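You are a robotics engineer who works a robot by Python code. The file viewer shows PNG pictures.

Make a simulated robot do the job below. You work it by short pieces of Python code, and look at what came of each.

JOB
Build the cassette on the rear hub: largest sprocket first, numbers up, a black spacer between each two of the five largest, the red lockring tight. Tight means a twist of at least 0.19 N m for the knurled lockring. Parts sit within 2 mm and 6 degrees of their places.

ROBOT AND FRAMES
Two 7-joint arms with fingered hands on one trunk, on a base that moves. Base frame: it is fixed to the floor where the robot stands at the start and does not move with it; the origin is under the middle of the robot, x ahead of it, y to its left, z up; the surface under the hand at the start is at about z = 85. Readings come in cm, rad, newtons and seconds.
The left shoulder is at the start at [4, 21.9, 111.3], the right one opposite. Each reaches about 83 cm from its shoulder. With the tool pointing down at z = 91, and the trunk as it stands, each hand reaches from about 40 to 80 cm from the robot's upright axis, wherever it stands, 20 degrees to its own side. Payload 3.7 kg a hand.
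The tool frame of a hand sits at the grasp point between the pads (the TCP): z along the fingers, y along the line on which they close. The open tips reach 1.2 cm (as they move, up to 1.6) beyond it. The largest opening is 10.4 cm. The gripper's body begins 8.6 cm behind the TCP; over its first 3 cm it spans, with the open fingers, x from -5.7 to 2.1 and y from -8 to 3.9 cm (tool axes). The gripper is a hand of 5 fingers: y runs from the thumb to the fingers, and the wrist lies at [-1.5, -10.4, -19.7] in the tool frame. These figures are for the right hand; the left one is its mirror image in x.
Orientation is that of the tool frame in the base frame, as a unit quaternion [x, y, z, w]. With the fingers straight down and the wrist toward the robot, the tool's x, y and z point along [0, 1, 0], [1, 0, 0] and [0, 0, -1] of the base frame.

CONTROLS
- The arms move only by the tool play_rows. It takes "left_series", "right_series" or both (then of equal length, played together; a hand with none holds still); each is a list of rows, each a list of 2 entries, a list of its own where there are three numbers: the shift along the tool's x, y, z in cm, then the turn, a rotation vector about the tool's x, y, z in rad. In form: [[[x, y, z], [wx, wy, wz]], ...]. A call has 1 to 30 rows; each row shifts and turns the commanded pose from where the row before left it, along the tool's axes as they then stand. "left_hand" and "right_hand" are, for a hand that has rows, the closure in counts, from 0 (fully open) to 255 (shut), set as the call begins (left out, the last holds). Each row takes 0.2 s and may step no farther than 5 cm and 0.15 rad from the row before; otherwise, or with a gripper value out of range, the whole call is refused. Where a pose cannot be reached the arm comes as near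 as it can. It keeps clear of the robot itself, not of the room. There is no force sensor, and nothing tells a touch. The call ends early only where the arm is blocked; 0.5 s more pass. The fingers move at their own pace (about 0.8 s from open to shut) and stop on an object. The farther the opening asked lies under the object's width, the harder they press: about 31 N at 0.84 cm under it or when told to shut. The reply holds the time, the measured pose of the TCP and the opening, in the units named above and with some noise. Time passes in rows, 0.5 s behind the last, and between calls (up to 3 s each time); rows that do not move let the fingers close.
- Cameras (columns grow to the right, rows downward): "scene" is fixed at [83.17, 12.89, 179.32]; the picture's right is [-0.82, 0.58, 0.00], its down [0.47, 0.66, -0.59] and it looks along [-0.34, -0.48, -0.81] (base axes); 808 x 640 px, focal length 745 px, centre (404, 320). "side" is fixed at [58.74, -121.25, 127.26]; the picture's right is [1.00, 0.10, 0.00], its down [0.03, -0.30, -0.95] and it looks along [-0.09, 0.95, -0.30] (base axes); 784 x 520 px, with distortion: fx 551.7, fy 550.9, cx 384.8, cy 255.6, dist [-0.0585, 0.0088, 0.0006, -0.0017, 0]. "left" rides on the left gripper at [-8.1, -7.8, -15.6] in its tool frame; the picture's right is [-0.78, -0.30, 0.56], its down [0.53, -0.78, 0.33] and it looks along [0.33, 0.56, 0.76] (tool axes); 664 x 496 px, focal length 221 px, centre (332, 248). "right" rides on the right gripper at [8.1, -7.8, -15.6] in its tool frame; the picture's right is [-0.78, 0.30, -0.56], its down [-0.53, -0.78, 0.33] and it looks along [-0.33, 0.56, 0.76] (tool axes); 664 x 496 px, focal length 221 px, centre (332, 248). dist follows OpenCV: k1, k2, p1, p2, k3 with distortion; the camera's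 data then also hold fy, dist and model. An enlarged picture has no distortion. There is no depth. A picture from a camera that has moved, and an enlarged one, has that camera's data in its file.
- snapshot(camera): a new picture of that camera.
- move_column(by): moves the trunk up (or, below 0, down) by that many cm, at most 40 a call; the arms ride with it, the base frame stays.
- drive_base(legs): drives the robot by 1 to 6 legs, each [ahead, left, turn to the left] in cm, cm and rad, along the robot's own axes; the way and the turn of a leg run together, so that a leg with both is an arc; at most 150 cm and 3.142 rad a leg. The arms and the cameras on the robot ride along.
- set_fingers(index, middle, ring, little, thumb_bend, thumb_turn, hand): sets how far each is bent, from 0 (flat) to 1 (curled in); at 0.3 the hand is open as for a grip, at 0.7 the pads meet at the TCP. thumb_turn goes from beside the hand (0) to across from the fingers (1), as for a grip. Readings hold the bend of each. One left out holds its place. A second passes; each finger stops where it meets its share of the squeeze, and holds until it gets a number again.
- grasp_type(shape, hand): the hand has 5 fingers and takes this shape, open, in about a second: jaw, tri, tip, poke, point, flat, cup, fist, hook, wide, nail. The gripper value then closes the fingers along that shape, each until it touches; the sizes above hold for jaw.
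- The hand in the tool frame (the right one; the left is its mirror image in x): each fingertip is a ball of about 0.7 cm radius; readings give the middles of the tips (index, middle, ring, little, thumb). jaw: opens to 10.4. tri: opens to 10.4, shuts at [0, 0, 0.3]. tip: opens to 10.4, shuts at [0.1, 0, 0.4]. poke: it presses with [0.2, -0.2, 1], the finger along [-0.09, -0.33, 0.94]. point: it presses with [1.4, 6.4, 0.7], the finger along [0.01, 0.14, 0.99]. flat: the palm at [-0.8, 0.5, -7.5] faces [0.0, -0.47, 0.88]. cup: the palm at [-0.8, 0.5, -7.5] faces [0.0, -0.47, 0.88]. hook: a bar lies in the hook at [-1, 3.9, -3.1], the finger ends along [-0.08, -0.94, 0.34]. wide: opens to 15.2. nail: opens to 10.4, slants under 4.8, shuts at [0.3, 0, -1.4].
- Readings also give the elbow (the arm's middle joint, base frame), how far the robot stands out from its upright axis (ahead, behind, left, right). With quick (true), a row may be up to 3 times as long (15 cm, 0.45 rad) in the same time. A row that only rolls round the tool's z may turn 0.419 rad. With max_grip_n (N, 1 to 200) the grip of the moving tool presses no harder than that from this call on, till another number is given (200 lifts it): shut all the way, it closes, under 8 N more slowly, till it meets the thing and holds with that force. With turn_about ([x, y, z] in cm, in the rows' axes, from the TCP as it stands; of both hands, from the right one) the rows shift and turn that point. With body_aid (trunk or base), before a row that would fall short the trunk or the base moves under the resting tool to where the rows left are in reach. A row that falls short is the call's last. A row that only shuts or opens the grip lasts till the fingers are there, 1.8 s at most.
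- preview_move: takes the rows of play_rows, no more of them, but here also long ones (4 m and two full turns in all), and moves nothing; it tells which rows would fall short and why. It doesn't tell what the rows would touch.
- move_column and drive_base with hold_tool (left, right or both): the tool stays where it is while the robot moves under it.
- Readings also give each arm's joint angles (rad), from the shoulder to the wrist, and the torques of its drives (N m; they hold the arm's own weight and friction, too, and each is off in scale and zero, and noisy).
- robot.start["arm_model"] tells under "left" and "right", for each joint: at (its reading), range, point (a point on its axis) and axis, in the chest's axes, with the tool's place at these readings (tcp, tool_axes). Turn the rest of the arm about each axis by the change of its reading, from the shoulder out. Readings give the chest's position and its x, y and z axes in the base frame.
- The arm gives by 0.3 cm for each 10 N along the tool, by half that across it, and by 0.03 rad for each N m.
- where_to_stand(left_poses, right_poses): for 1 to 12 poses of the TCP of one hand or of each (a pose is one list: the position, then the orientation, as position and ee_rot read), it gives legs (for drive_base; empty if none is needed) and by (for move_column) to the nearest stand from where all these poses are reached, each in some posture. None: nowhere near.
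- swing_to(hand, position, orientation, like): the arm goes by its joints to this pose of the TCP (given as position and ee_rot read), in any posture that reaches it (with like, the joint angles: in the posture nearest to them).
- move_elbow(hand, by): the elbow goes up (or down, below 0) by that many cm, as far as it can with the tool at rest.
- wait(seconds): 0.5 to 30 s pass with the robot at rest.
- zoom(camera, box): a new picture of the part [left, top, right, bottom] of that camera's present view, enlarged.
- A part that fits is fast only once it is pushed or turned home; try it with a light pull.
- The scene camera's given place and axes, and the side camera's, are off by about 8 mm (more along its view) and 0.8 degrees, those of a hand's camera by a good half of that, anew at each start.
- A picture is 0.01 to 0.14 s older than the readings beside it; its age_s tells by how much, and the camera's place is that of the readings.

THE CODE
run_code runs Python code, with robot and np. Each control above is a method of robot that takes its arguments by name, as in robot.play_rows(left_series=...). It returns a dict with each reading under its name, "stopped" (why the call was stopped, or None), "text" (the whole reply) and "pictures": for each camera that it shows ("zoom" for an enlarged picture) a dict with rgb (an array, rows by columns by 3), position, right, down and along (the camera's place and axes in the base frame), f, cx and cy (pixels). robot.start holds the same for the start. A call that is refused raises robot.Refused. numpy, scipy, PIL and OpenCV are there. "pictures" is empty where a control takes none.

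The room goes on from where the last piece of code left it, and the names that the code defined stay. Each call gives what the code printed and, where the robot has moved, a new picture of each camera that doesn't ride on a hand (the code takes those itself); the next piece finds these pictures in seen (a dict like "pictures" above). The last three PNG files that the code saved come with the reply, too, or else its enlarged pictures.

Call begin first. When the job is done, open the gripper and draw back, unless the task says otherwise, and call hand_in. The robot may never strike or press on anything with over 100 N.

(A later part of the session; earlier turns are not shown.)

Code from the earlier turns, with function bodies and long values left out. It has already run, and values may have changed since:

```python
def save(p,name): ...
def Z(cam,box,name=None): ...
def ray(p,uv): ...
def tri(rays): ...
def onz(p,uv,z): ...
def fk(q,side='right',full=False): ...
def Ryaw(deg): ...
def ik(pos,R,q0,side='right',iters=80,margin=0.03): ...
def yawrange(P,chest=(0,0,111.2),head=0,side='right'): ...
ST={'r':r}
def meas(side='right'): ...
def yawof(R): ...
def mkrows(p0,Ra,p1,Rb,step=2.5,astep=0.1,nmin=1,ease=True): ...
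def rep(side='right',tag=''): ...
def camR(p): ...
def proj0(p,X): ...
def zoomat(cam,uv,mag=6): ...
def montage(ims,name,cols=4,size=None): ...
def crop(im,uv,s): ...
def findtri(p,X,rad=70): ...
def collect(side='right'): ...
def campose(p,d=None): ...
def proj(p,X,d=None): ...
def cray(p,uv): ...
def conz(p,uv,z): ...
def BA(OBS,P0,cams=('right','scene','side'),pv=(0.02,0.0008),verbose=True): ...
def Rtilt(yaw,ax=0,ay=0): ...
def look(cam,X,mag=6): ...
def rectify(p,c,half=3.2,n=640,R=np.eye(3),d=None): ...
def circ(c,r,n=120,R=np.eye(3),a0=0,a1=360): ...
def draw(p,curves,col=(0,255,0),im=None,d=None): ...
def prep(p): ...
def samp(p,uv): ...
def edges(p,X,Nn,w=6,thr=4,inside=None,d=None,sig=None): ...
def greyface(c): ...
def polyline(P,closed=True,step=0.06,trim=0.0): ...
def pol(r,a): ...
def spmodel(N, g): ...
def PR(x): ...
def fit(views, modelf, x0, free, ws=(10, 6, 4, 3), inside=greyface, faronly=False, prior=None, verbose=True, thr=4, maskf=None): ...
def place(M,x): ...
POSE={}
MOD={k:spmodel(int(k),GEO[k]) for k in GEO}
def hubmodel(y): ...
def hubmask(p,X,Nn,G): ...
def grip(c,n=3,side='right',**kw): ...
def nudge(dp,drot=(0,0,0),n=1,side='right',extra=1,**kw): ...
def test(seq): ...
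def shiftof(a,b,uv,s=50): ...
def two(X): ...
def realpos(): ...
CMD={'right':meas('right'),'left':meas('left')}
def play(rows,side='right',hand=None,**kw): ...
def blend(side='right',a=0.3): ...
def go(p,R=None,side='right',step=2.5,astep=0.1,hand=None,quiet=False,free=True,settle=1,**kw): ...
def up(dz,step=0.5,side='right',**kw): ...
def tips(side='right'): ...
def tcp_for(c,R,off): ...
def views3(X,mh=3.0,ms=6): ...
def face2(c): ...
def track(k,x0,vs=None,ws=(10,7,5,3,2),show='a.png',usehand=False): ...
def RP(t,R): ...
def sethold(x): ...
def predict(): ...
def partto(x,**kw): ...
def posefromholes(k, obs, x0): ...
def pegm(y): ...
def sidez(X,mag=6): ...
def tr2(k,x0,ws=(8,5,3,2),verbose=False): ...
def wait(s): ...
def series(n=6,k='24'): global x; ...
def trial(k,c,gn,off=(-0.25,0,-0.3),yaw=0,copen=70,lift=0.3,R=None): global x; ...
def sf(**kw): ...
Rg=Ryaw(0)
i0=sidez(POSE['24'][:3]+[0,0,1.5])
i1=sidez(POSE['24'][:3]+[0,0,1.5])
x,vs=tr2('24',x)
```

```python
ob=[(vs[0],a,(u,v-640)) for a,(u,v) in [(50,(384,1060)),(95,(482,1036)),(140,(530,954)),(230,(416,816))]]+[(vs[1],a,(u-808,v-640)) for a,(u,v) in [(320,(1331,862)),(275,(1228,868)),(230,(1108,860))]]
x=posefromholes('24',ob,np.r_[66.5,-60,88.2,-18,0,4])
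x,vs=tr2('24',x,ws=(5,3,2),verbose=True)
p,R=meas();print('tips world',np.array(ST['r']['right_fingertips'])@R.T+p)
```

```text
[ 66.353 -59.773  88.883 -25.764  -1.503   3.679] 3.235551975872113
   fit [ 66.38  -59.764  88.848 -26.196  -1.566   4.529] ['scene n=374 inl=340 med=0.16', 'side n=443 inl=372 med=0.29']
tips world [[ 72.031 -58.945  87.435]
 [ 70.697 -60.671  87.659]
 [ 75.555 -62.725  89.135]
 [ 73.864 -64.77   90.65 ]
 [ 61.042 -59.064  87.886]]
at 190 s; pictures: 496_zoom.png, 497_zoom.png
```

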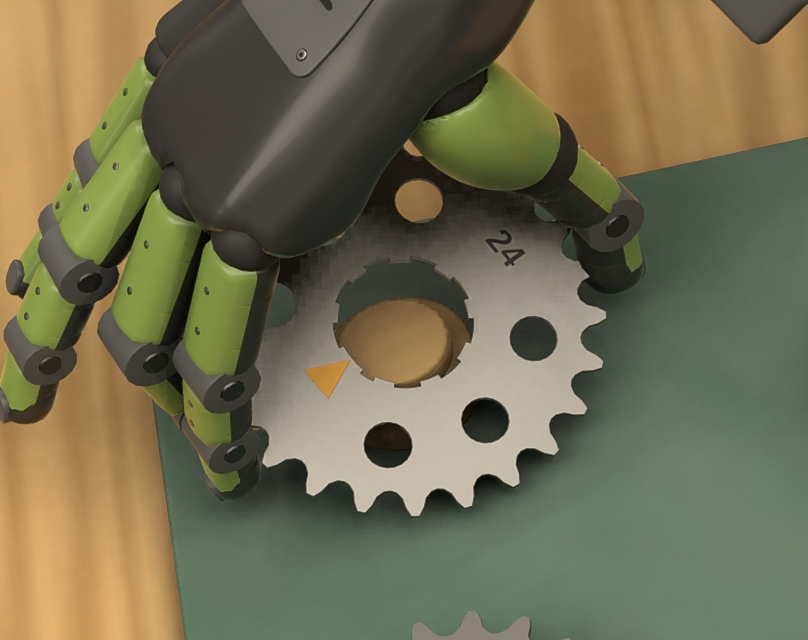

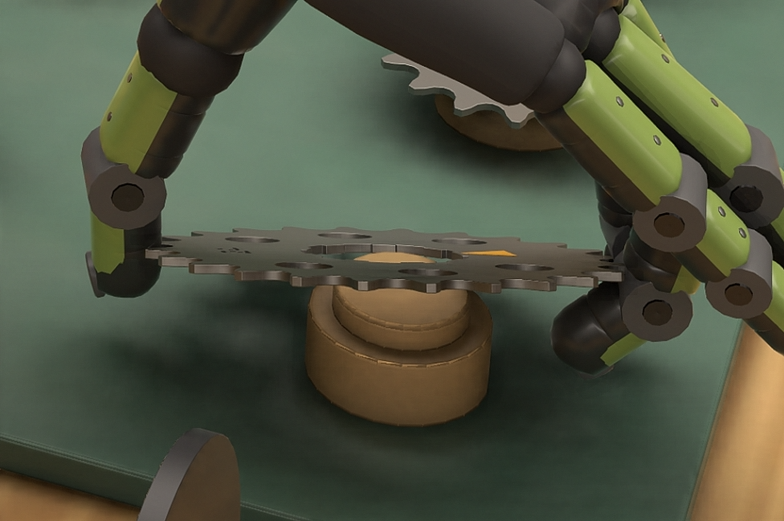

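```python
def retrack(k,x0,tilts=((0,0),),dz=(0,),n=1):
    vs=[look('scene',x0[:3]),look('side',x0[:3])]
    return search(k,x0,vs,tilts,dz),vs
def score(k,x,vs):
    X,Nn,T,G=place(MOD[k],x);s=0
    for p in vs:
        e,n,ok=edges(p,X,(Nn,T),2,4,face2);s+=(ok&(np.abs(((proj(p,X)-e)*n).sum(1))<0.8)).sum()
    return s
def search(k,x0,vs,tilts=((0,0),),dz=(0,)):
    best=None
    for t in tilts:
        for z in dz:
            x=np.array(x0,float);x[3:5]+=t;x[2]+=z
            try: x=fit(vs,lambda x:place(MOD[k],x),x,range(6),ws=(14,10,7,5,3,2),inside=face2,verbose=False)
            except Exception as e: continue
            s=score(k,x,vs)
            if best is None or s>best[0]:best=(s,x)
    print('   best',best[0],best[1]);return best[1]
go(CMD['right'][0]+[0.3,-0.1,0],step=0.15,free=False,quiet=True);x[:3]+=[.3,-.1,0]
ims=[]
for m in [0.43,0.40,0.37]:
    sf(middle=m)
    x,vs=retrack('24',x,tilts=((0,0),(5,0),(10,0),(15,0)),dz=(0,-0.3))
    ims.append(draw(vs[1],[place(MOD['24'],x)[0]],(255,0,0)))
montage(ims,'a.png',2)
```

```text
sf {'middle': 0.43} 9.4 [[0.6, 5.18, 0.43], [-1.05, 4.15, 0.28], [-3.01, 8.73, -1.29], [-5.06, 7.04, -2.8], [0.52, -5.73, -0.04]] [0.36, 0.43, 0.1, 0.1, 0.38, 0.96] None
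   best 732 [ 66.762 -60.011  88.774 -19.001  -1.576   4.798]
   sf {'middle': 0.4} 9.27 [[0.61, 5.17, 0.31], [-0.99, 5.13, 0.25], [-3.01, 8.73, -1.29], [-5.06, 7.04, -2.8], [0.29, -5.58, -0.01]] [0.36, 0.36, 0.1, 0.1, 0.38, 0.96] None
   best 133 [ 66.897 -60.198  88.856  -0.655  -2.209   6.628]
   sf {'middle': 0.37} 9.16 [[0.77, 5.18, 0.37], [-1.24, 4.7, 0.52], [-3.01, 8.73, -1.29], [-5.06, 7.04, -2.8], [0.44, -5.61, 0.13]] [0.37, 0.39, 0.1, 0.1, 0.38, 0.96] None
   best 835 [ 66.773 -60.648  88.465   4.089  -3.561   2.957]
at 194 s; pictures: scene, side, a.png
```

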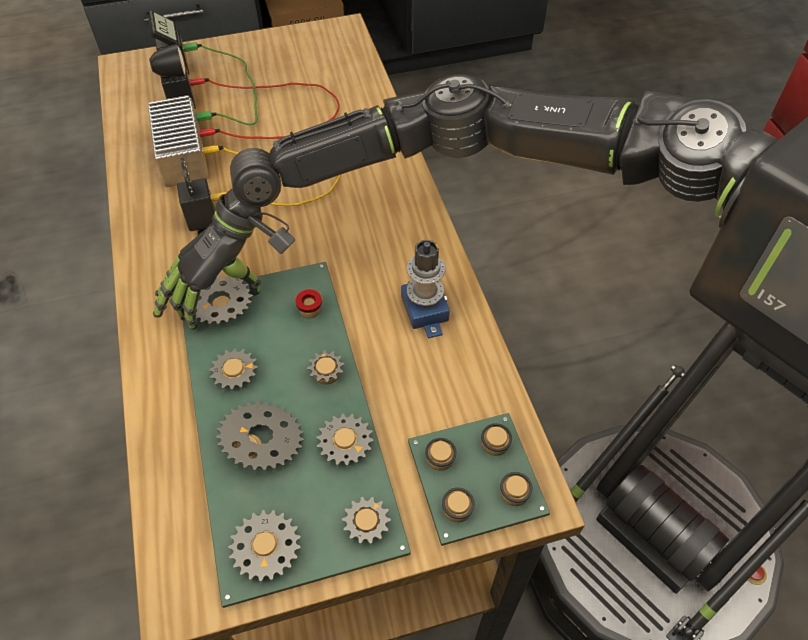

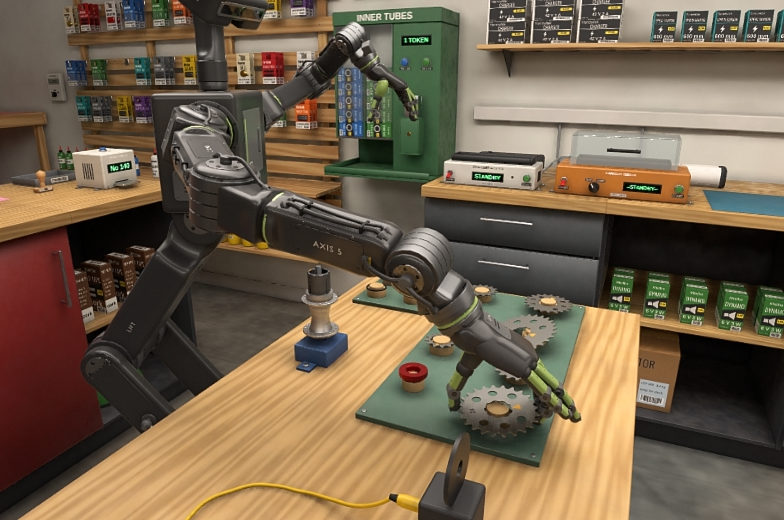

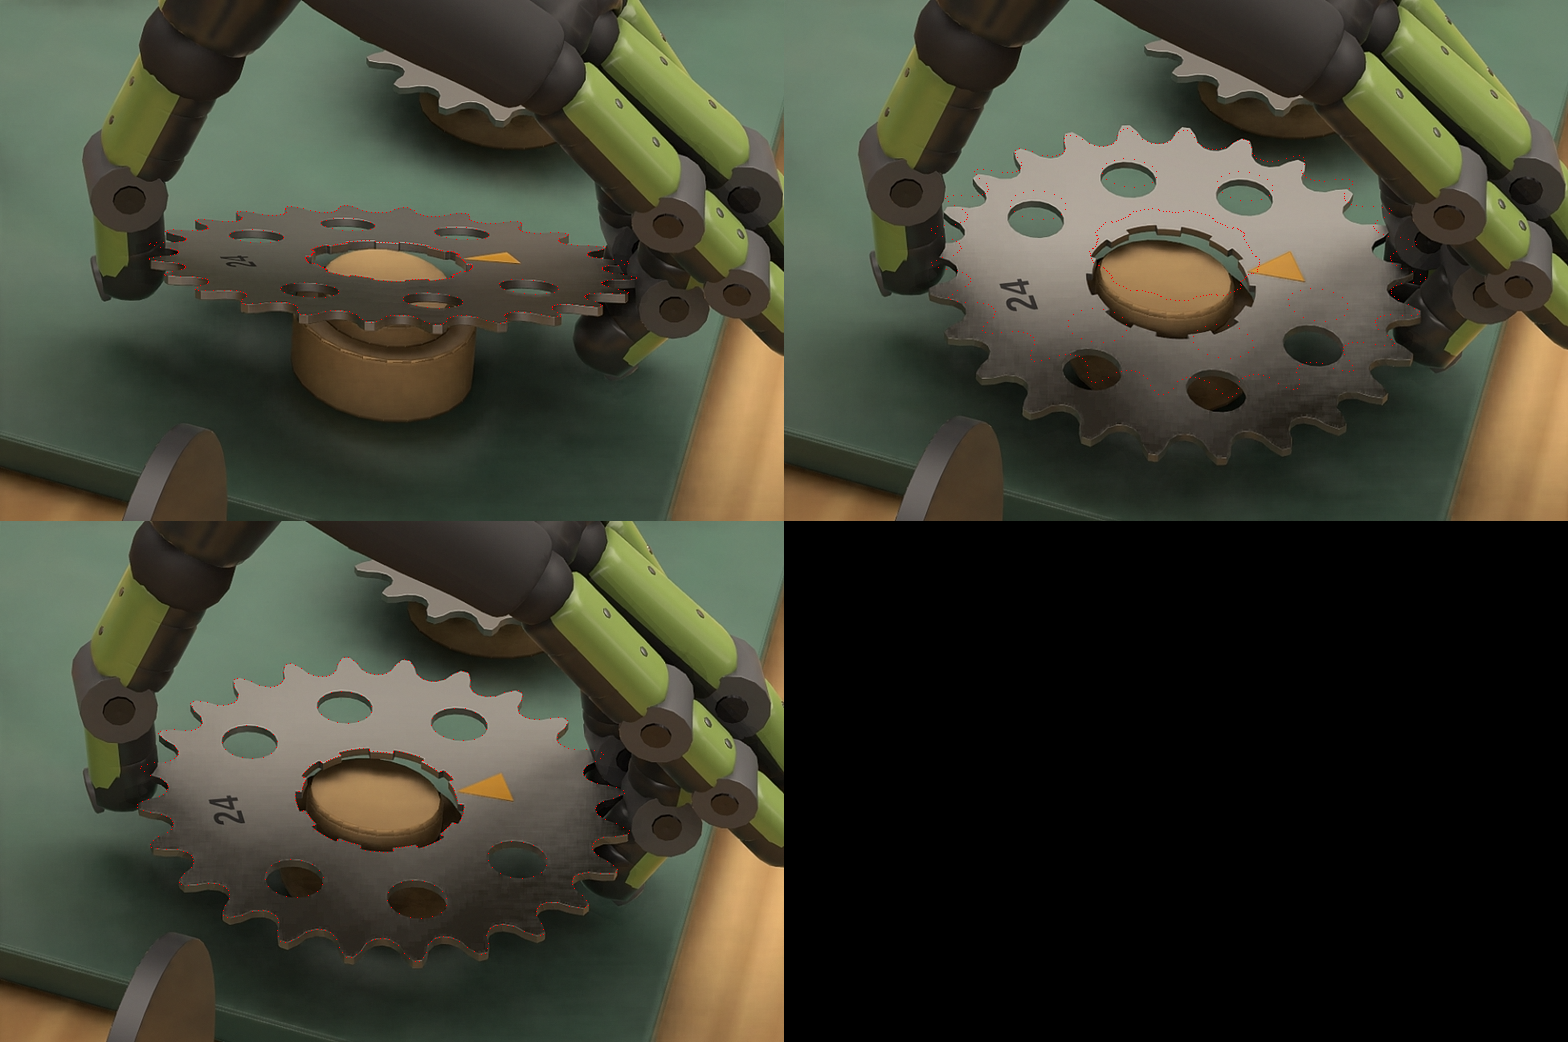

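```python
x,vs=tr2('24',x,verbose=True)
sethold(x)
tgt=np.r_[POSE['24'][:2],88.45,0,0,x[5]]
partto(tgt,step=0.3,astep=0.04)
x,vs=retrack('24',predict(),tilts=((0,0),(5,0),(-5,0)));sethold(x);tips()
if np.linalg.norm(x[:2]-tgt[:2])>0.1 and np.linalg.norm(x[:2]-tgt[:2])<1:
    partto(tgt,step=0.3,astep=0.04)
    x,vs=retrack('24',predict(),tilts=((0,0),(5,0),(-5,0)));sethold(x);tips()
if np.linalg.norm(x[:2]-tgt[:2])<0.2:
    tgt[2]=87.8;partto(tgt,step=0.25,astep=0.04)
    x,vs=retrack('24',predict(),tilts=((0,0),(5,0),(-5,0)));tips()
montage([v['rgb'] for v in vs],'a.png',2)
```

```text
fit [ 66.775 -60.647  88.468   4.066  -3.565   2.954] ['scene n=420 inl=396 med=0.19', 'side n=505 inl=446 med=0.24']
   in hand [-0.807 -0.28  -0.719] normal [-0.071 -0.063 -0.995]
go right [ 67.019 -59.151  87.659] yaw -0.2 err [-0.04  0.14  0.08] [ 0.18 -0.21 -0.03] q [ 1.21  1.17 -1.33  0.83  1.64 -0.82 -0.32]
   best 789 [ 66.876 -59.884  88.571  -2.507  -0.358   3.245]
   in hand [-0.796 -0.198 -0.847] normal [-0.027 -0.069 -0.997]
   w 9.15 tips [[0.77, 5.18, 0.37], [-1.24, 4.7, 0.52], [-3.01, 8.73, -1.29], [-5.06, 7.04, -2.8], [0.44, -5.48, 0.11]] tq [11.67, 5.15, 5.16, 0.07, 0.19, 0.77, -0.02]
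go right [ 66.929 -59.132  86.92 ] yaw -0.3 err [0.13 0.13 0.44] [-0.07 -0.57 -0.06] q [ 1.18  1.15 -1.3   0.77  1.7  -0.83 -0.37]
   best 832 [ 66.803 -60.011  87.913   6.557   0.582   2.897]
   w 9.11 tips [[0.54, 5.04, 0.4], [-1.18, 5.61, 0.41], [-3.01, 8.73, -1.29], [-5.06, 7.04, -2.8], [0.47, -5.52, -0.05]] tq [9.01, 4.33, 2.96, 0.65, -0.09, 0.12, 0.05]
at 196 s; pictures: scene, side, a.png
```

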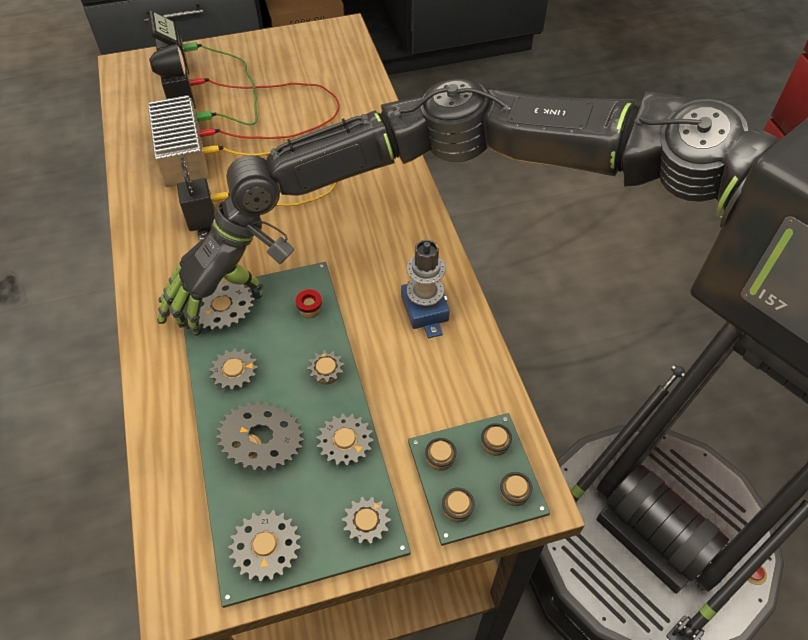

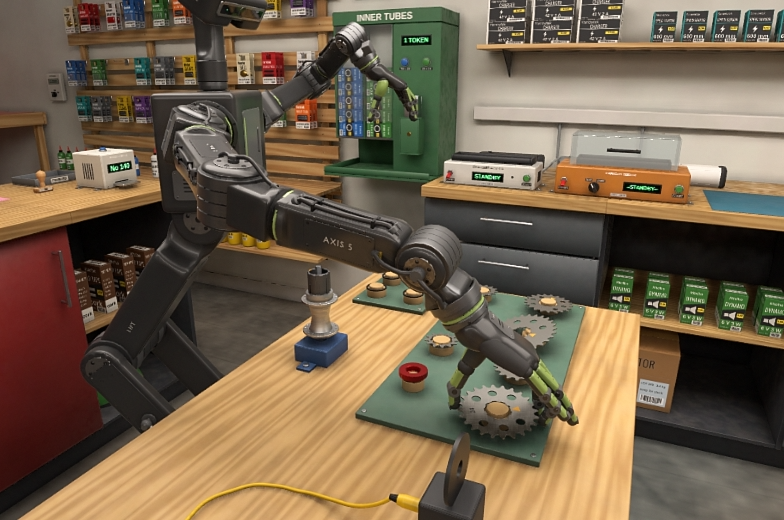

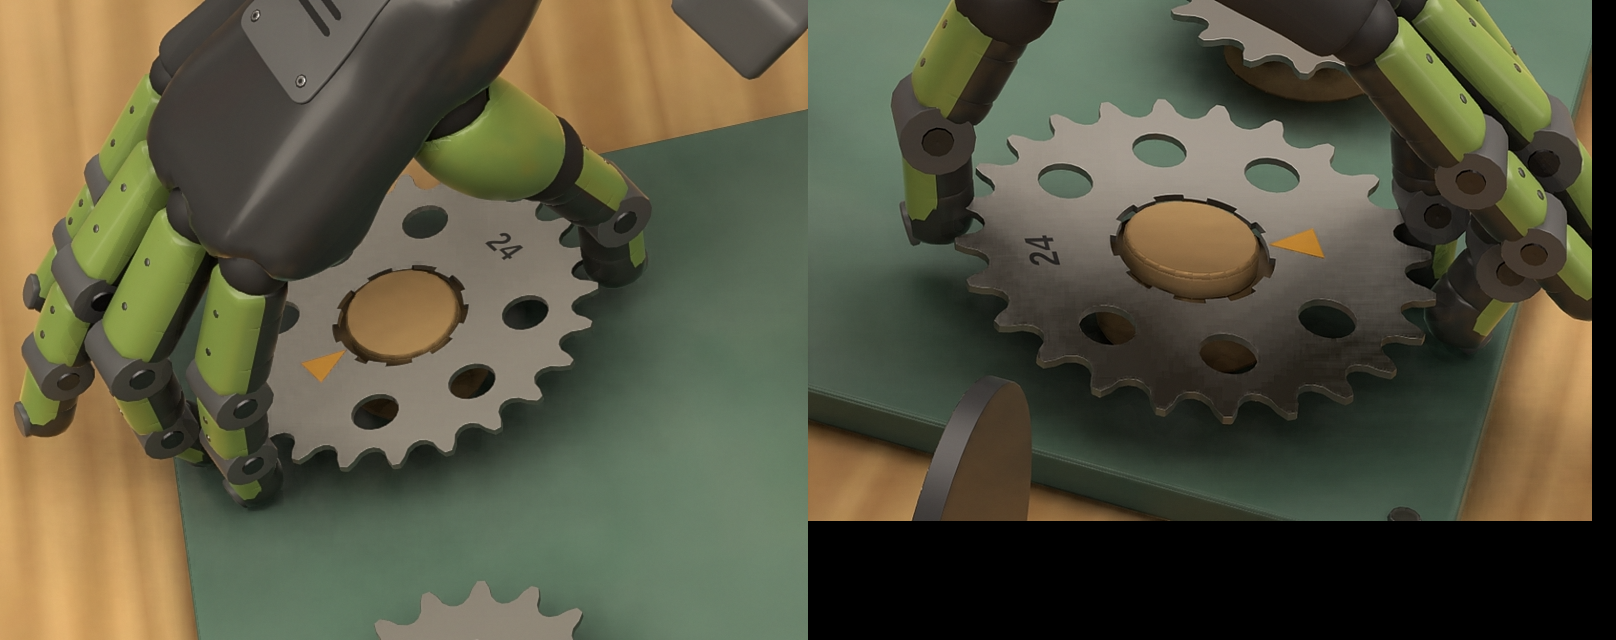

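```python
up(0.3,step=0.3,free=False,quiet=True)
sf(index=0.25,middle=0.25,thumb_bend=0.22)
up(5,step=1)
x,vs=tr2('24',np.r_[POSE['24'][:5],x[5]],verbose=True);PEG={k:POSE[k].copy() for k in POSE};POSE['24']=x
# how set_fingers moves each finger in free air
for b in [0.1,0.2,0.3,0.35,0.4,0.45,0.5]:
    sf(index=b,middle=b,ring=b,little=b,thumb_bend=b,thumb_turn=1.0)
```

```text
sf {'index': 0.25, 'middle': 0.25, 'thumb_bend': 0.22} 11.68 [[0.73, 6.52, -0.01], [-1.09, 6.8, 0.33], [-3.01, 8.73, -1.29], [-5.06, 7.04, -2.8], [0.49, -6.48, -0.03]] [0.25, 0.25, 0.1, 0.1, 0.25, 0.94] None
go right [ 66.929 -59.132  92.22 ] yaw -0.3 err [ 0.04  0.26 -0.12] [-0.06  0.08  0.17] q [ 1.29  1.19 -1.29  0.84  1.62 -0.95 -0.31]
   fit [ 66.881 -59.87   87.681  -1.324   0.059   0.696] ['scene n=28 inl=17 med=0.57', 'side n=23 inl=16 med=0.46']
   sf {'index': 0.1, 'middle': 0.1, 'ring': 0.1, 'little': 0.1, 'thumb_bend': 0.1, 'thumb_turn': 1.0} 14.68 [[0.99, 8.63, -1.29], [-1.14, 9.16, -0.73], [-3.01, 8.73, -1.29], [-5.06, 7.04, -2.8], [0.1, -7.56, -0.61]] [0.1, 0.1, 0.1, 0.1, 0.13, 1.0] None
   sf {'index': 0.2, 'middle': 0.2, 'ring': 0.2, 'little': 0.2, 'thumb_bend': 0.2, 'thumb_turn': 1.0} 12.59 [[0.82, 7.26, -0.39], [-1.11, 7.57, 0.13], [-2.96, 7.34, -0.49], [-4.47, 6.12, -2.2], [0.12, -6.68, -0.23]] [0.21, 0.2, 0.2, 0.23, 0.17, 0.99] None
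   sf {'index': 0.3, 'middle': 0.3, 'ring': 0.3, 'little': 0.3, 'thumb_bend': 0.3, 'thumb_turn': 1.0} 10.31 [[0.59, 5.85, 0.3], [-1.05, 5.89, 0.46], [-2.64, 5.97, 0.01], [-4.33, 5.58, -1.81], [0.03, -5.93, 0.14]] [0.3, 0.3, 0.3, 0.31, 0.35, 0.97] None
   sf {'index': 0.35, 'middle': 0.35, 'ring': 0.35, 'little': 0.35, 'thumb_bend': 0.35, 'thumb_turn': 1.0} 9.26 [[0.58, 5.38, 0.38], [-1.12, 5.37, 0.29], [-2.68, 5.26, 0.03], [-4.29, 5.06, -1.59], [0.11, -5.31, 0.37]] [0.34, 0.35, 0.35, 0.37, 0.33, 0.97] None
   sf {'index': 0.4, 'middle': 0.4, 'ring': 0.4, 'little': 0.4, 'thumb_bend': 0.4, 'thumb_turn': 1.0} 7.9 [[0.55, 4.66, 0.44], [-1.14, 4.56, 0.39], [-2.65, 4.74, 0.01], [-4.21, 4.44, -1.3], [-0.02, -4.66, 0.31]] [0.39, 0.4, 0.39, 0.43, 0.38, 0.99] None
   sf {'index': 0.45, 'middle': 0.45, 'ring': 0.45, 'little': 0.45, 'thumb_bend': 0.45, 'thumb_turn': 1.0} 6.59 [[0.59, 3.94, 0.43], [-1.1, 4.01, 0.47], [-2.77, 4.02, 0.01], [-4.25, 4.23, -1.19], [-0.06, -4.05, 0.33]] [0.44, 0.45, 0.45, 0.44, 0.43, 0.99] None
   sf {'index': 0.5, 'middle': 0.5, 'ring': 0.5, 'little': 0.5, 'thumb_bend': 0.5, 'thumb_turn': 1.0} 5.24 [[0.62, 3.38, 0.45], [-1.08, 3.33, 0.33], [-2.72, 3.41, -0.01], [-4.57, 4.5, -1.33], [-0.03, -3.48, 0.26]] [0.5, 0.5, 0.5, 0.42, 0.52, 1.0] None
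at 208 s; pictures: scene, side, 521_zoom.png, 522_zoom.png
```

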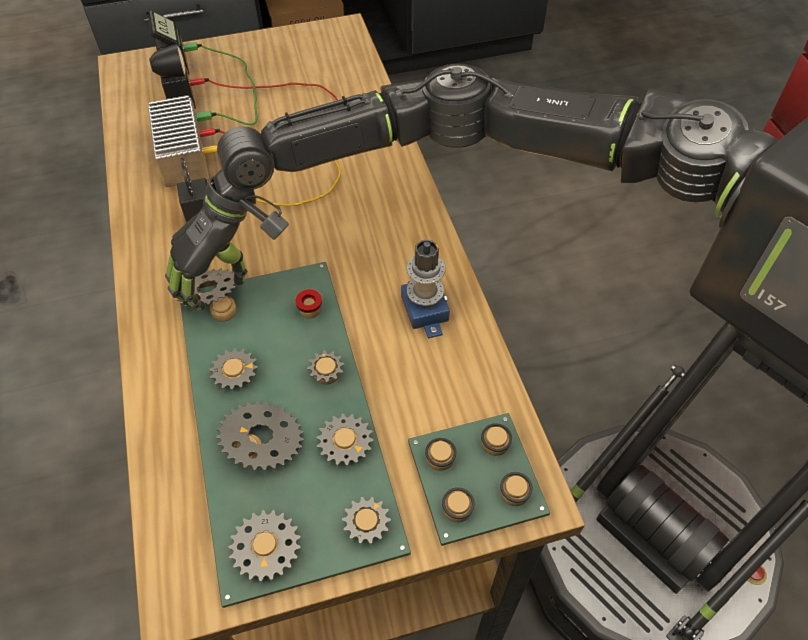

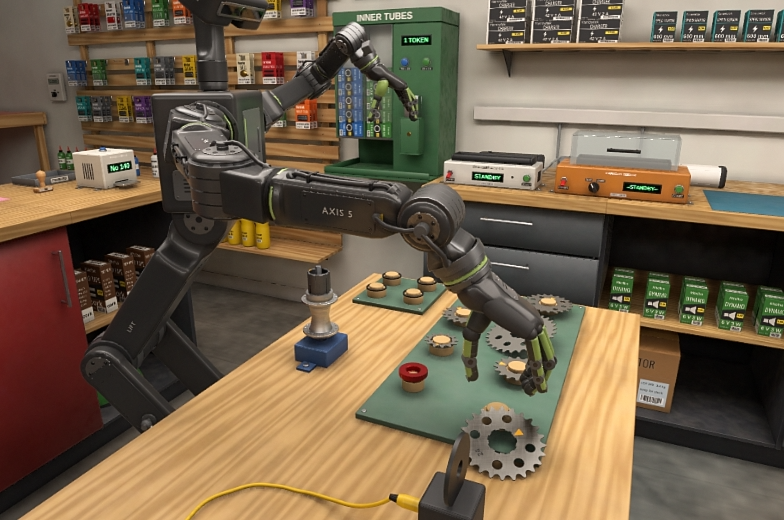

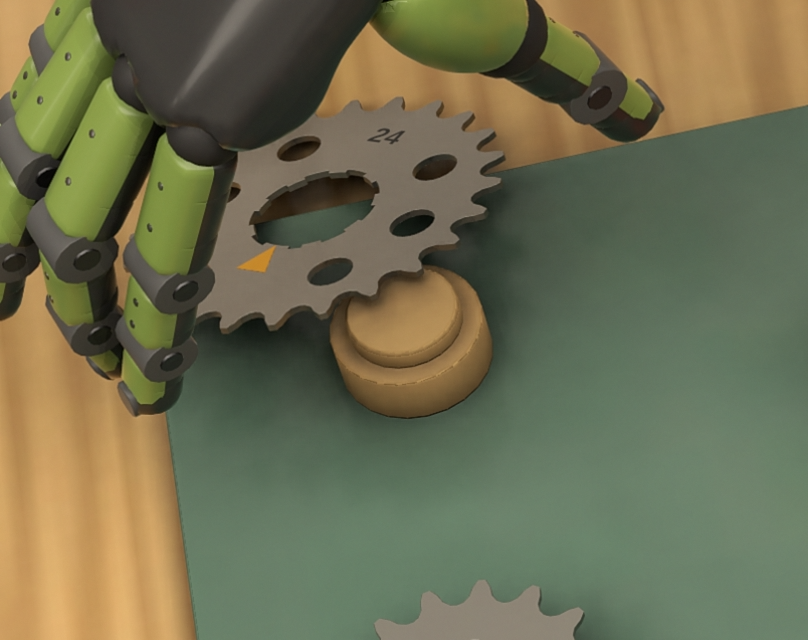

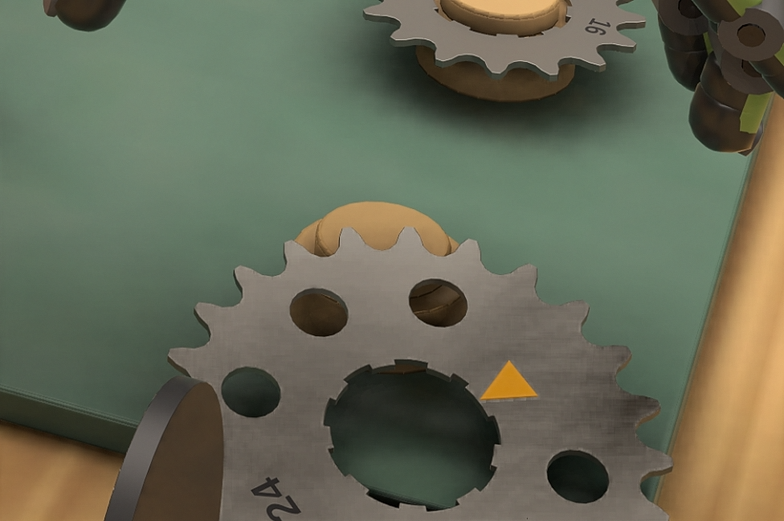

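```python
PEG['24']=np.r_[66.787,-59.903,87.726,0,0,7.75]
up(5,step=1.5)
ST['r']=robot.grasp_type(shape='tri',hand='right')
Rg=Ryaw(0)
go(tcp_for(POSE['21'][:3],Rg,(-0.05,0,0.15))+[0,0,7],Rg)
X=np.array([67.3,-64.5,87])
vs=[look('scene',X),look('side',X)]
montage([v['rgb'] for v in vs],'a.png',2);v24=vs
```

```text
go right [ 66.941 -59.053  97.184] yaw -0.3 err [-0.04 -0.04  0.06] [-0.04  0.06  0.12] q [ 1.4   1.21 -1.28  0.86  1.57 -1.06 -0.29]
go right [ 79.615 -23.141  94.882] yaw 0.0 err [0.02 0.   0.1 ] [ 0.    0.16 -0.4 ] q [ 1.46  0.62 -1.42  1.02  1.1  -1.05  0.6 ]
at 215 s; pictures: scene, side, a.png
```

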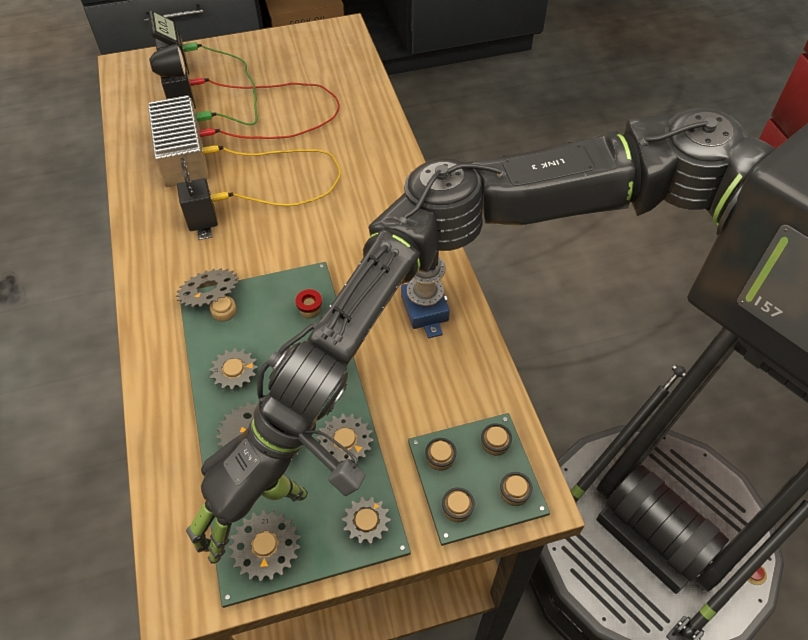

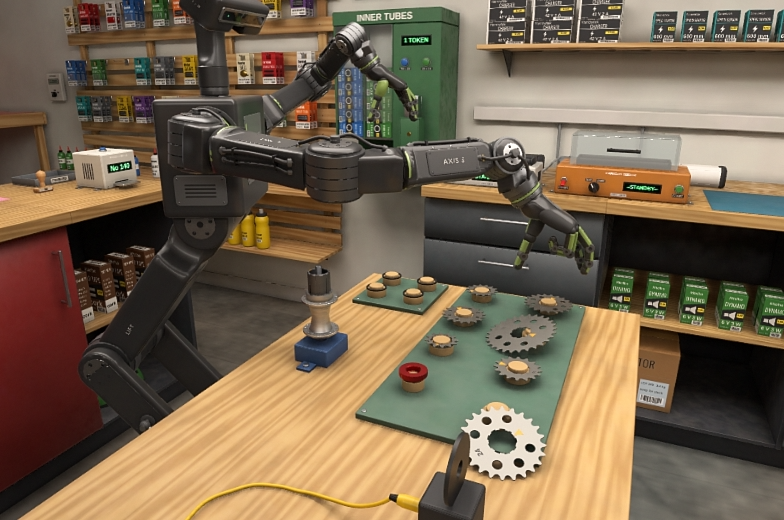

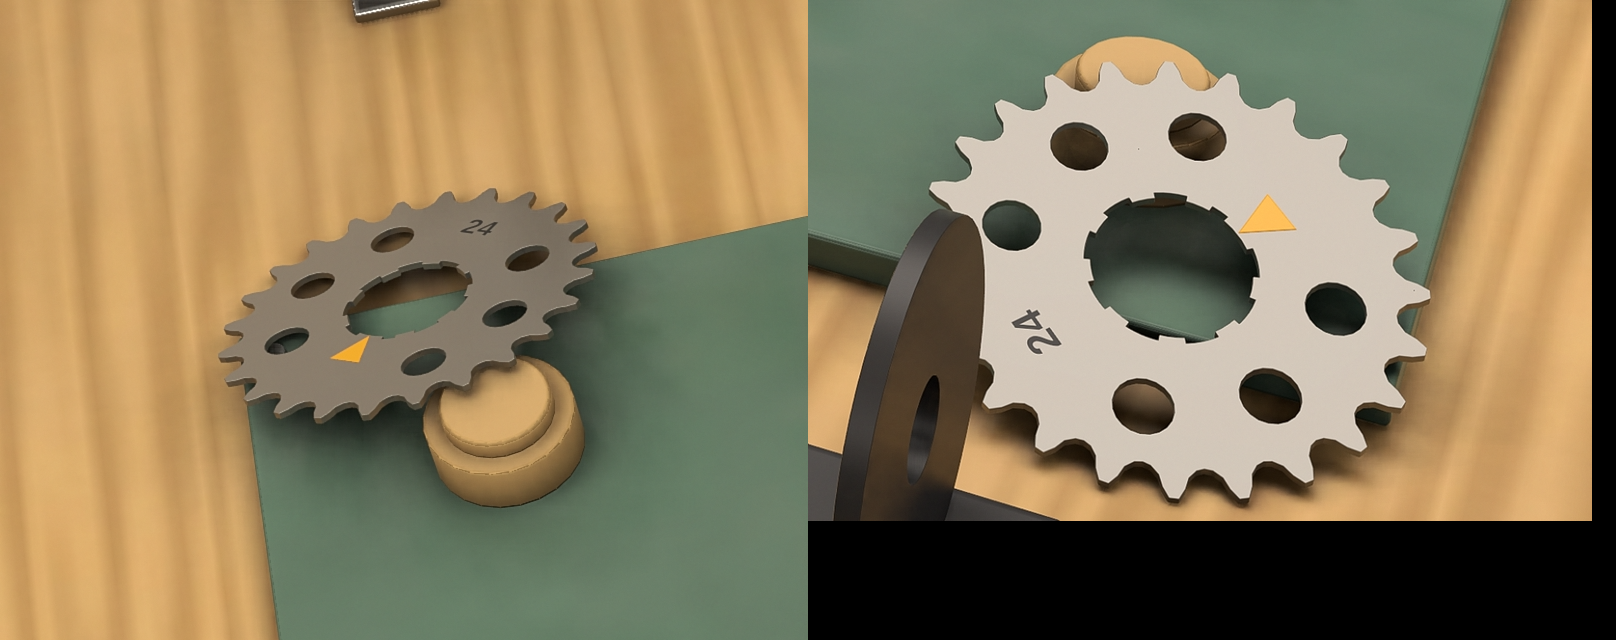

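```python
ob=[(v24[0],a,uv) for a,uv in [(50,(424,361)),(95,(505,313)),(140,(528,258)),(230,(392,239)),(275,(313,285)),(320,(287,340))]]
ob+=[(v24[1],a,(u-808,v)) for a,(u,v) in [(50,(1197,136)),(95,(1079,146)),(140,(1012,224)),(230,(1143,406)),(275,(1270,396)),(320,(1335,309))]]
x24=posefromholes('24',ob,np.r_[67.3,-64.5,87,20,0,30])
x24,_=track('24',x24,v24,ws=(5,3,2),show=None)
t,R=PR(x24);print('normal',R[:,2],'tilt',np.degrees(np.arccos(R[2,2])),'lowest',circ(t,5.12,360,R)[:,2].min()-0.17)
up(-7,step=1.0);tips()
x=POSE['21'].copy()
def intool(x):
    p,Rt=CMD['right'];t,R=PR(x);return Rt.T@(t-p)
def state(k,x,tag=''):
    x,vs=tr2(k,x,ws=(10,7,5,3,2));r=ST['r'];c=intool(x);T=np.array(r['right_fingertips'])
    print(tag,'x',x.round(2),'sc',score(k,x,vs),'tool',c.round(2),'w',r['right_width'],'d',np.linalg.norm(T[:,:2]-c[:2],axis=1).round(2)[[0,1,2,4]],'tz',T[[0,1,2,4],2],'tx',T[[0,1,2,4],0]);return x,vs
for c in [25,33,41,49]:
    grip(c,n=2,max_grip_n=8);x,vs=state('21',x,c)
montage([v['rgb'] for v in vs],'a.png',2)
```

```text
[ 66.911 -65.13   86.987  19.455  -0.773  26.015] 0.8139294803347639
   fit [ 66.92  -65.121  86.972  19.32   -0.813  26.047] ['scene n=513 inl=496 med=0.22', 'side n=503 inl=482 med=0.19']
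normal [-0.014 -0.331  0.944] tilt 19.337068710884182 lowest 85.10638808493114
go right [ 79.619 -23.14   87.911] yaw -0.1 err [-0.02 -0.03  0.08] [-0.    0.11 -0.28] q [ 1.34  0.59 -1.42  0.96  1.05 -0.92  0.61]
   w 10.38 tips [[0.91, 5.8, 0.28], [-0.89, 5.93, 0.32], [-2.57, -0.66, -5.5], [-3.61, -0.81, -6.2], [0.02, -5.93, 0.25]] tq [17.42, 0.78, 5.08, 0.85, -0.39, 0.67, 0.0]
25 x [ 79.61 -23.2   87.72   0.21   0.01  54.73] sc 597 tool [-0.05 -0.    0.22] w 9.34 d [5.45 5.47 2.61 5.56] tz [ 0.44  0.37 -5.5   0.25] tx [ 0.79 -0.89 -2.57 -0.03]
33 x [ 79.8  -23.19  87.72   0.21   0.05  54.62] sc 580 tool [-0.04  0.19  0.21] w 9.27 d [5.2  5.05 2.6  4.85] tz [ 0.53  0.37 -5.93  0.41] tx [ 0.79 -0.92 -2.48 -0.02]
41 x [ 79.8  -23.18  87.75  -0.02   0.87  54.58] sc 581 tool [-0.03  0.19  0.19] w 9.08 d [5.01 5.05 2.45 4.85] tz [ 0.53  0.41 -6.45  0.41] tx [ 0.9  -0.88 -2.37 -0.02]
49 x [ 79.8  -23.18  87.74  -0.04   0.81  54.63] sc 565 tool [-0.03  0.19  0.19] w 9.07 d [5.01 5.06 2.56 4.85] tz [ 0.53  0.41 -6.54  0.41] tx [ 0.9  -0.88 -2.5  -0.02]
at 220 s; pictures: scene, side, a.png
```

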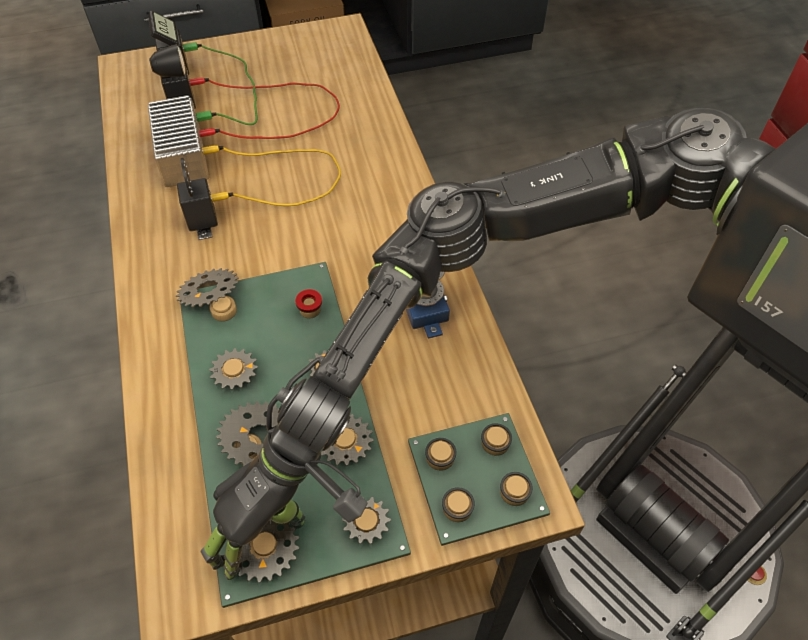

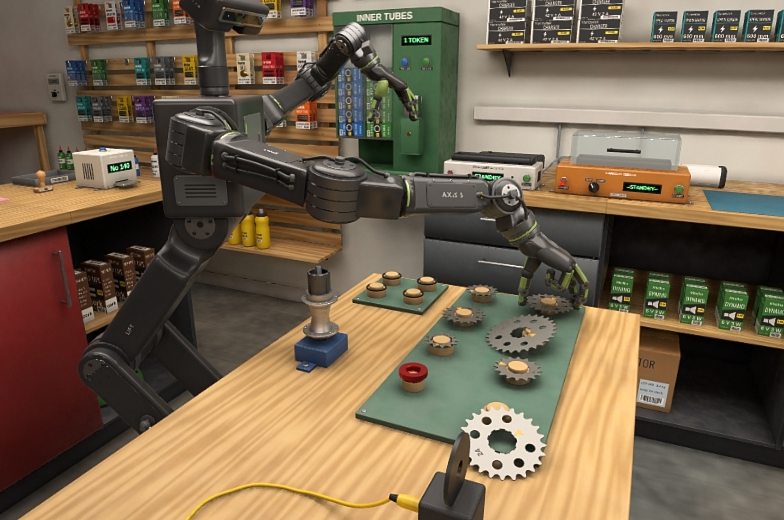

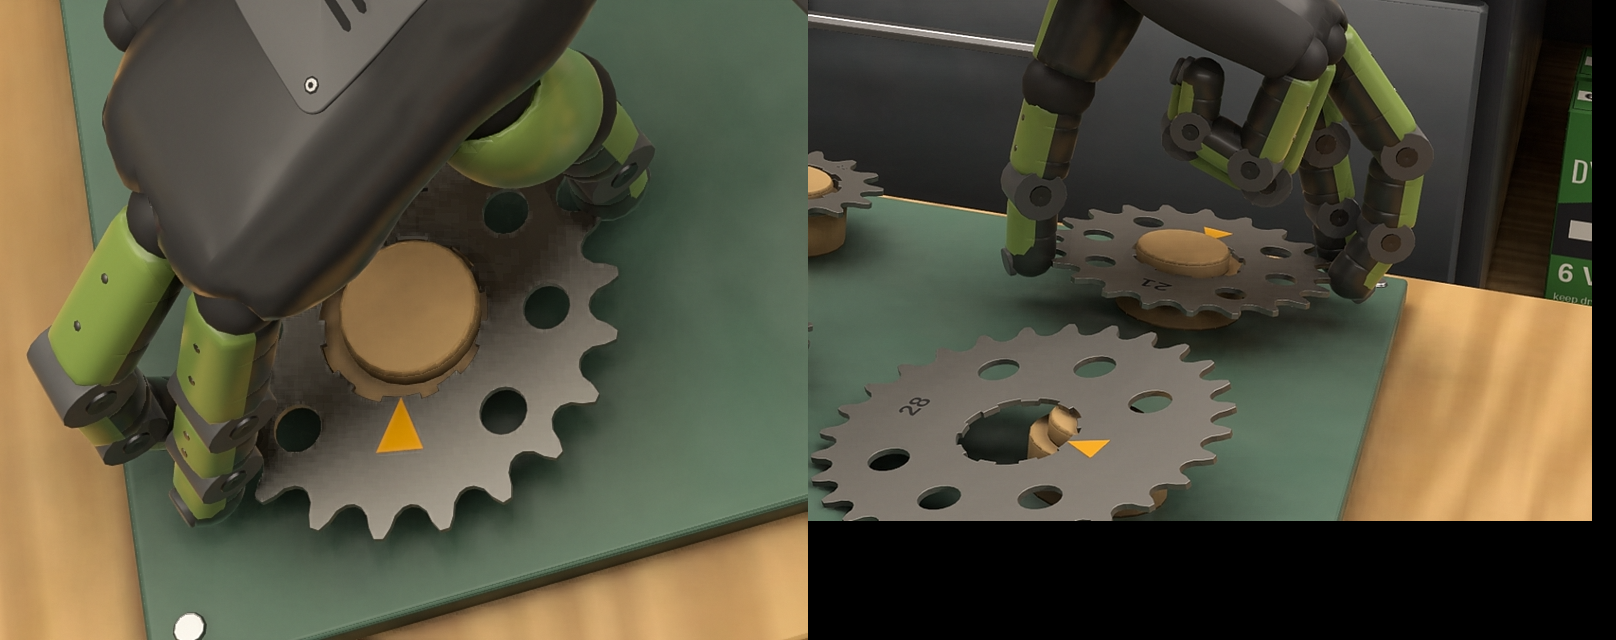

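```python
up(0.3,step=0.15,free=False,quiet=True);x,vs=state('21',x+[0,0,.15,0,0,0],'lift')
for s in [0.5,1,3,6]:
    wait(s);x,vs=state('21',x,s)
montage([v['rgb'] for v in vs],'a.png',2)
```

```text
lift x [ 79.8  -23.19  87.97  -2.36   1.04  54.69] sc 617 tool [-0.04  0.19  0.26] w 9.08 d [5.01 5.05 2.52 4.85] tz [ 0.53  0.41 -6.58  0.41] tx [ 0.9  -0.88 -2.51 -0.02]
0.5 x [ 79.8  -23.22  88.04  -2.46   1.04  54.56] sc 624 tool [-0.07  0.19  0.19] w 9.08 d [5.01 5.04 2.49 4.85] tz [ 0.53  0.41 -6.58  0.41] tx [ 0.9  -0.88 -2.51 -0.02]
1 x [ 79.8  -23.22  88.09   2.98   0.23  54.75] sc 672 tool [-0.07  0.19  0.14] w 8.93 d [5.02 4.97 2.49 4.85] tz [ 0.46  0.36 -6.58  0.41] tx [ 0.79 -0.75 -2.51 -0.02]
3 x [ 79.8  -23.22  88.1    3.     0.23  54.73] sc 674 tool [-0.07  0.19  0.14] w 8.93 d [5.02 4.97 2.49 4.85] tz [ 0.46  0.36 -6.58  0.41] tx [ 0.79 -0.75 -2.51 -0.02]
6 x [ 79.8  -23.23  88.1   -0.26   0.87  54.73] sc 637 tool [-0.08  0.19  0.14] w 8.74 d [5.09 4.98 2.48 4.85] tz [ 0.53  0.47 -6.58  0.41] tx [ 0.91 -0.89 -2.51 -0.02]
at 231 s; pictures: scene, side, a.png
```

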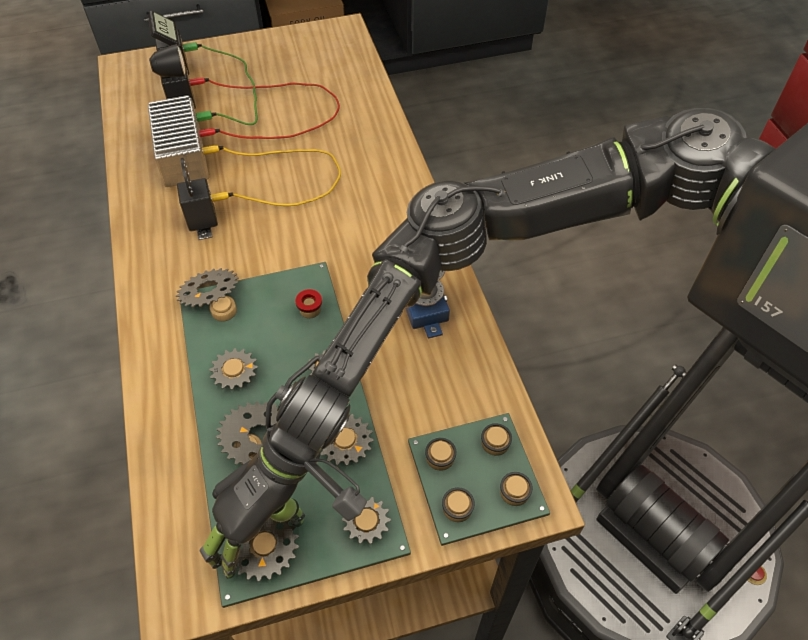

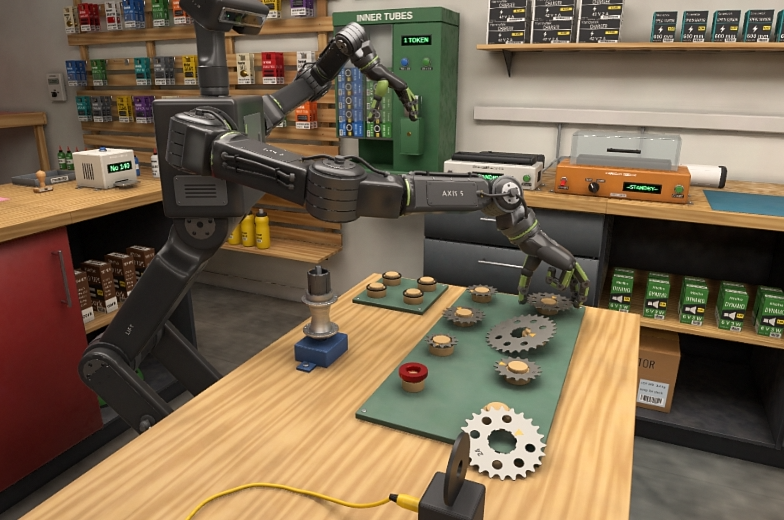

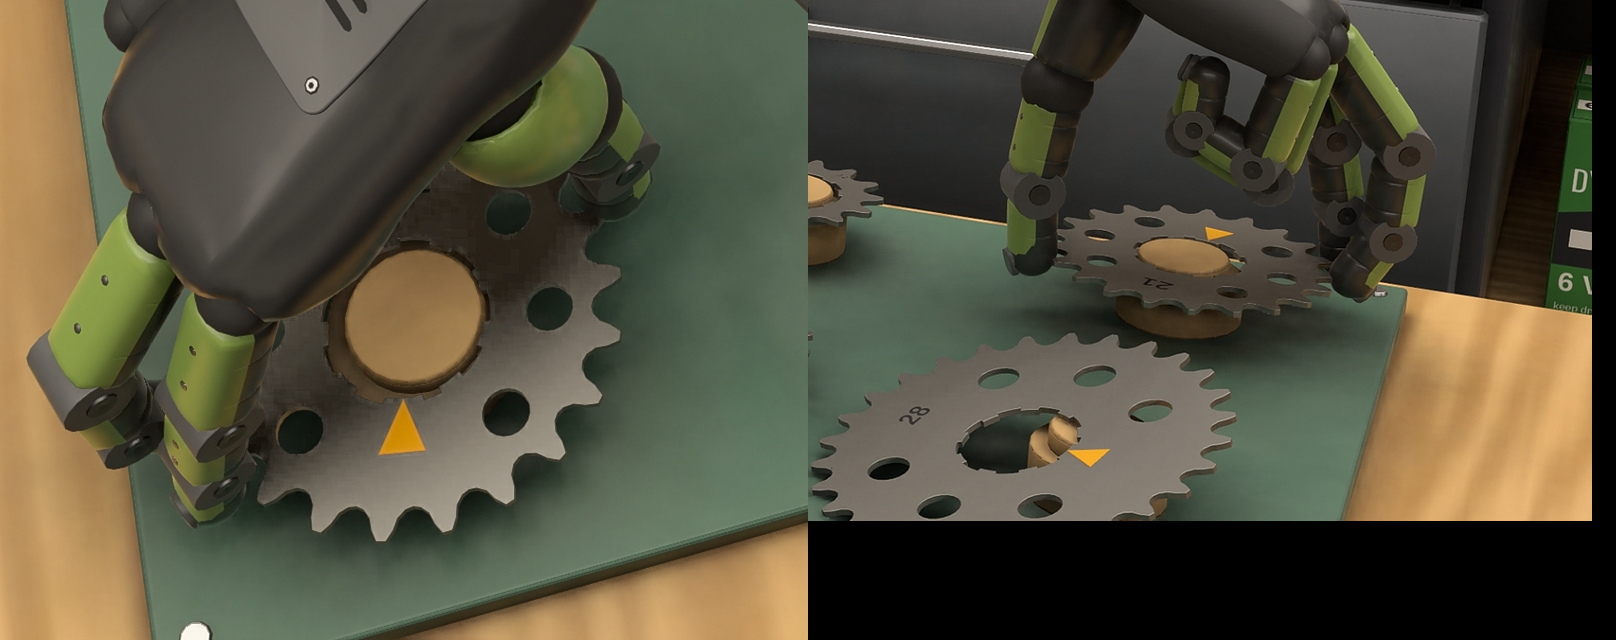

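```python
go(CMD['right'][0]+[-0.17,0.03,-0.05],free=False,quiet=True);x[:3]+=[-.17,.03,-.05]
def watch(k,x,n=6,dt=1.0,tag=''):
    for i in range(n):
        wait(dt);x,vs=state(k,x,tag)
    return x
x=watch('21',x,6,tag='8N')
grip(49,n=1,max_grip_n=15)
x=watch('21',x,6,tag='15N')
```

```text
8N x [ 79.73 -23.17  88.05  -0.4    0.9   54.67] sc 643 tool [-0.05  0.29  0.14] w 8.75 d [4.99 4.89 2.53 4.95] tz [ 0.53  0.47 -6.58  0.41] tx [ 0.91 -0.89 -2.51 -0.02]
8N x [ 79.73 -23.17  88.04  -0.37   0.9   54.68] sc 640 tool [-0.05  0.29  0.15] w 8.75 d [4.98 4.88 2.54 4.95] tz [ 0.53  0.47 -6.58  0.41] tx [ 0.91 -0.89 -2.51 -0.02]
8N x [ 79.73 -23.17  88.04  -0.38   0.88  54.69] sc 642 tool [-0.05  0.29  0.15] w 8.75 d [4.98 4.88 2.54 4.95] tz [ 0.53  0.47 -6.58  0.41] tx [ 0.91 -0.89 -2.51 -0.02]
8N x [ 79.73 -23.17  88.04  -0.39   0.87  54.7 ] sc 643 tool [-0.05  0.29  0.15] w 8.75 d [4.98 4.88 2.54 4.95] tz [ 0.53  0.47 -6.58  0.41] tx [ 0.91 -0.89 -2.51 -0.02]
8N x [ 79.73 -23.17  88.04  -0.39   0.87  54.7 ] sc 642 tool [-0.05  0.29  0.15] w 8.75 d [4.98 4.88 2.54 4.95] tz [ 0.53  0.47 -6.58  0.41] tx [ 0.91 -0.89 -2.51 -0.02]
8N x [ 79.79 -23.14  87.97  -3.71   1.45  54.1 ] sc 611 tool [-0.02  0.35  0.22] w 8.93 d [5.04 4.87 2.58 4.92] tz [ 0.52  0.45 -6.58  0.35] tx [ 0.8  -0.9  -2.51  0.06]
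15N x [ 79.76 -23.15  88.04   1.81   0.77  54.55] sc 666 tool [-0.02  0.31  0.15] w 8.69 d [4.9  4.96 2.56 4.91] tz [ 0.33  0.39 -6.58  0.37] tx [ 0.76 -0.82 -2.51  0.03]
15N x [ 79.81 -23.14  87.87   0.54   5.09  54.91] sc 646 tool [-0.01  0.36  0.31] w 8.41 d [4.82 4.63 2.67 5.05] tz [ 0.41  0.45 -6.29  0.5 ] tx [ 0.77 -0.9  -2.53  0.04]
15N x [ 79.81 -23.14  87.91   0.76   6.62  54.99] sc 659 tool [-0.02  0.37  0.27] w 8.12 d [4.71 4.46 2.65 4.9 ] tz [ 0.37  0.38 -5.87  0.3 ] tx [ 0.78 -0.91 -2.46  0.01]
15N x [ 79.83 -23.15  87.96   0.55   8.21  55.28] sc 705 tool [-0.03  0.38  0.23] w 8.49 d [4.61 4.6  2.61 5.38] tz [ 0.39  0.44 -5.54  0.29] tx [ 0.86 -0.89 -2.42  0.01]
15N x [ 79.82 -23.15  87.96   0.54   8.15  55.24] sc 700 tool [-0.03  0.38  0.23] w 8.49 d [4.62 4.59 2.6  5.38] tz [ 0.39  0.34 -5.54  0.29] tx [ 0.86 -0.87 -2.42  0.01]
15N x [ 79.82 -23.15  87.96   0.55   8.13  55.21] sc 702 tool [-0.03  0.38  0.23] w 8.49 d [4.62 4.59 2.6  5.38] tz [ 0.39  0.34 -5.54  0.29] tx [ 0.86 -0.87 -2.42  0.01]
at 244 s; pictures: scene, side, 601_zoom.png, 603_zoom.png, 604_zoom.png
```

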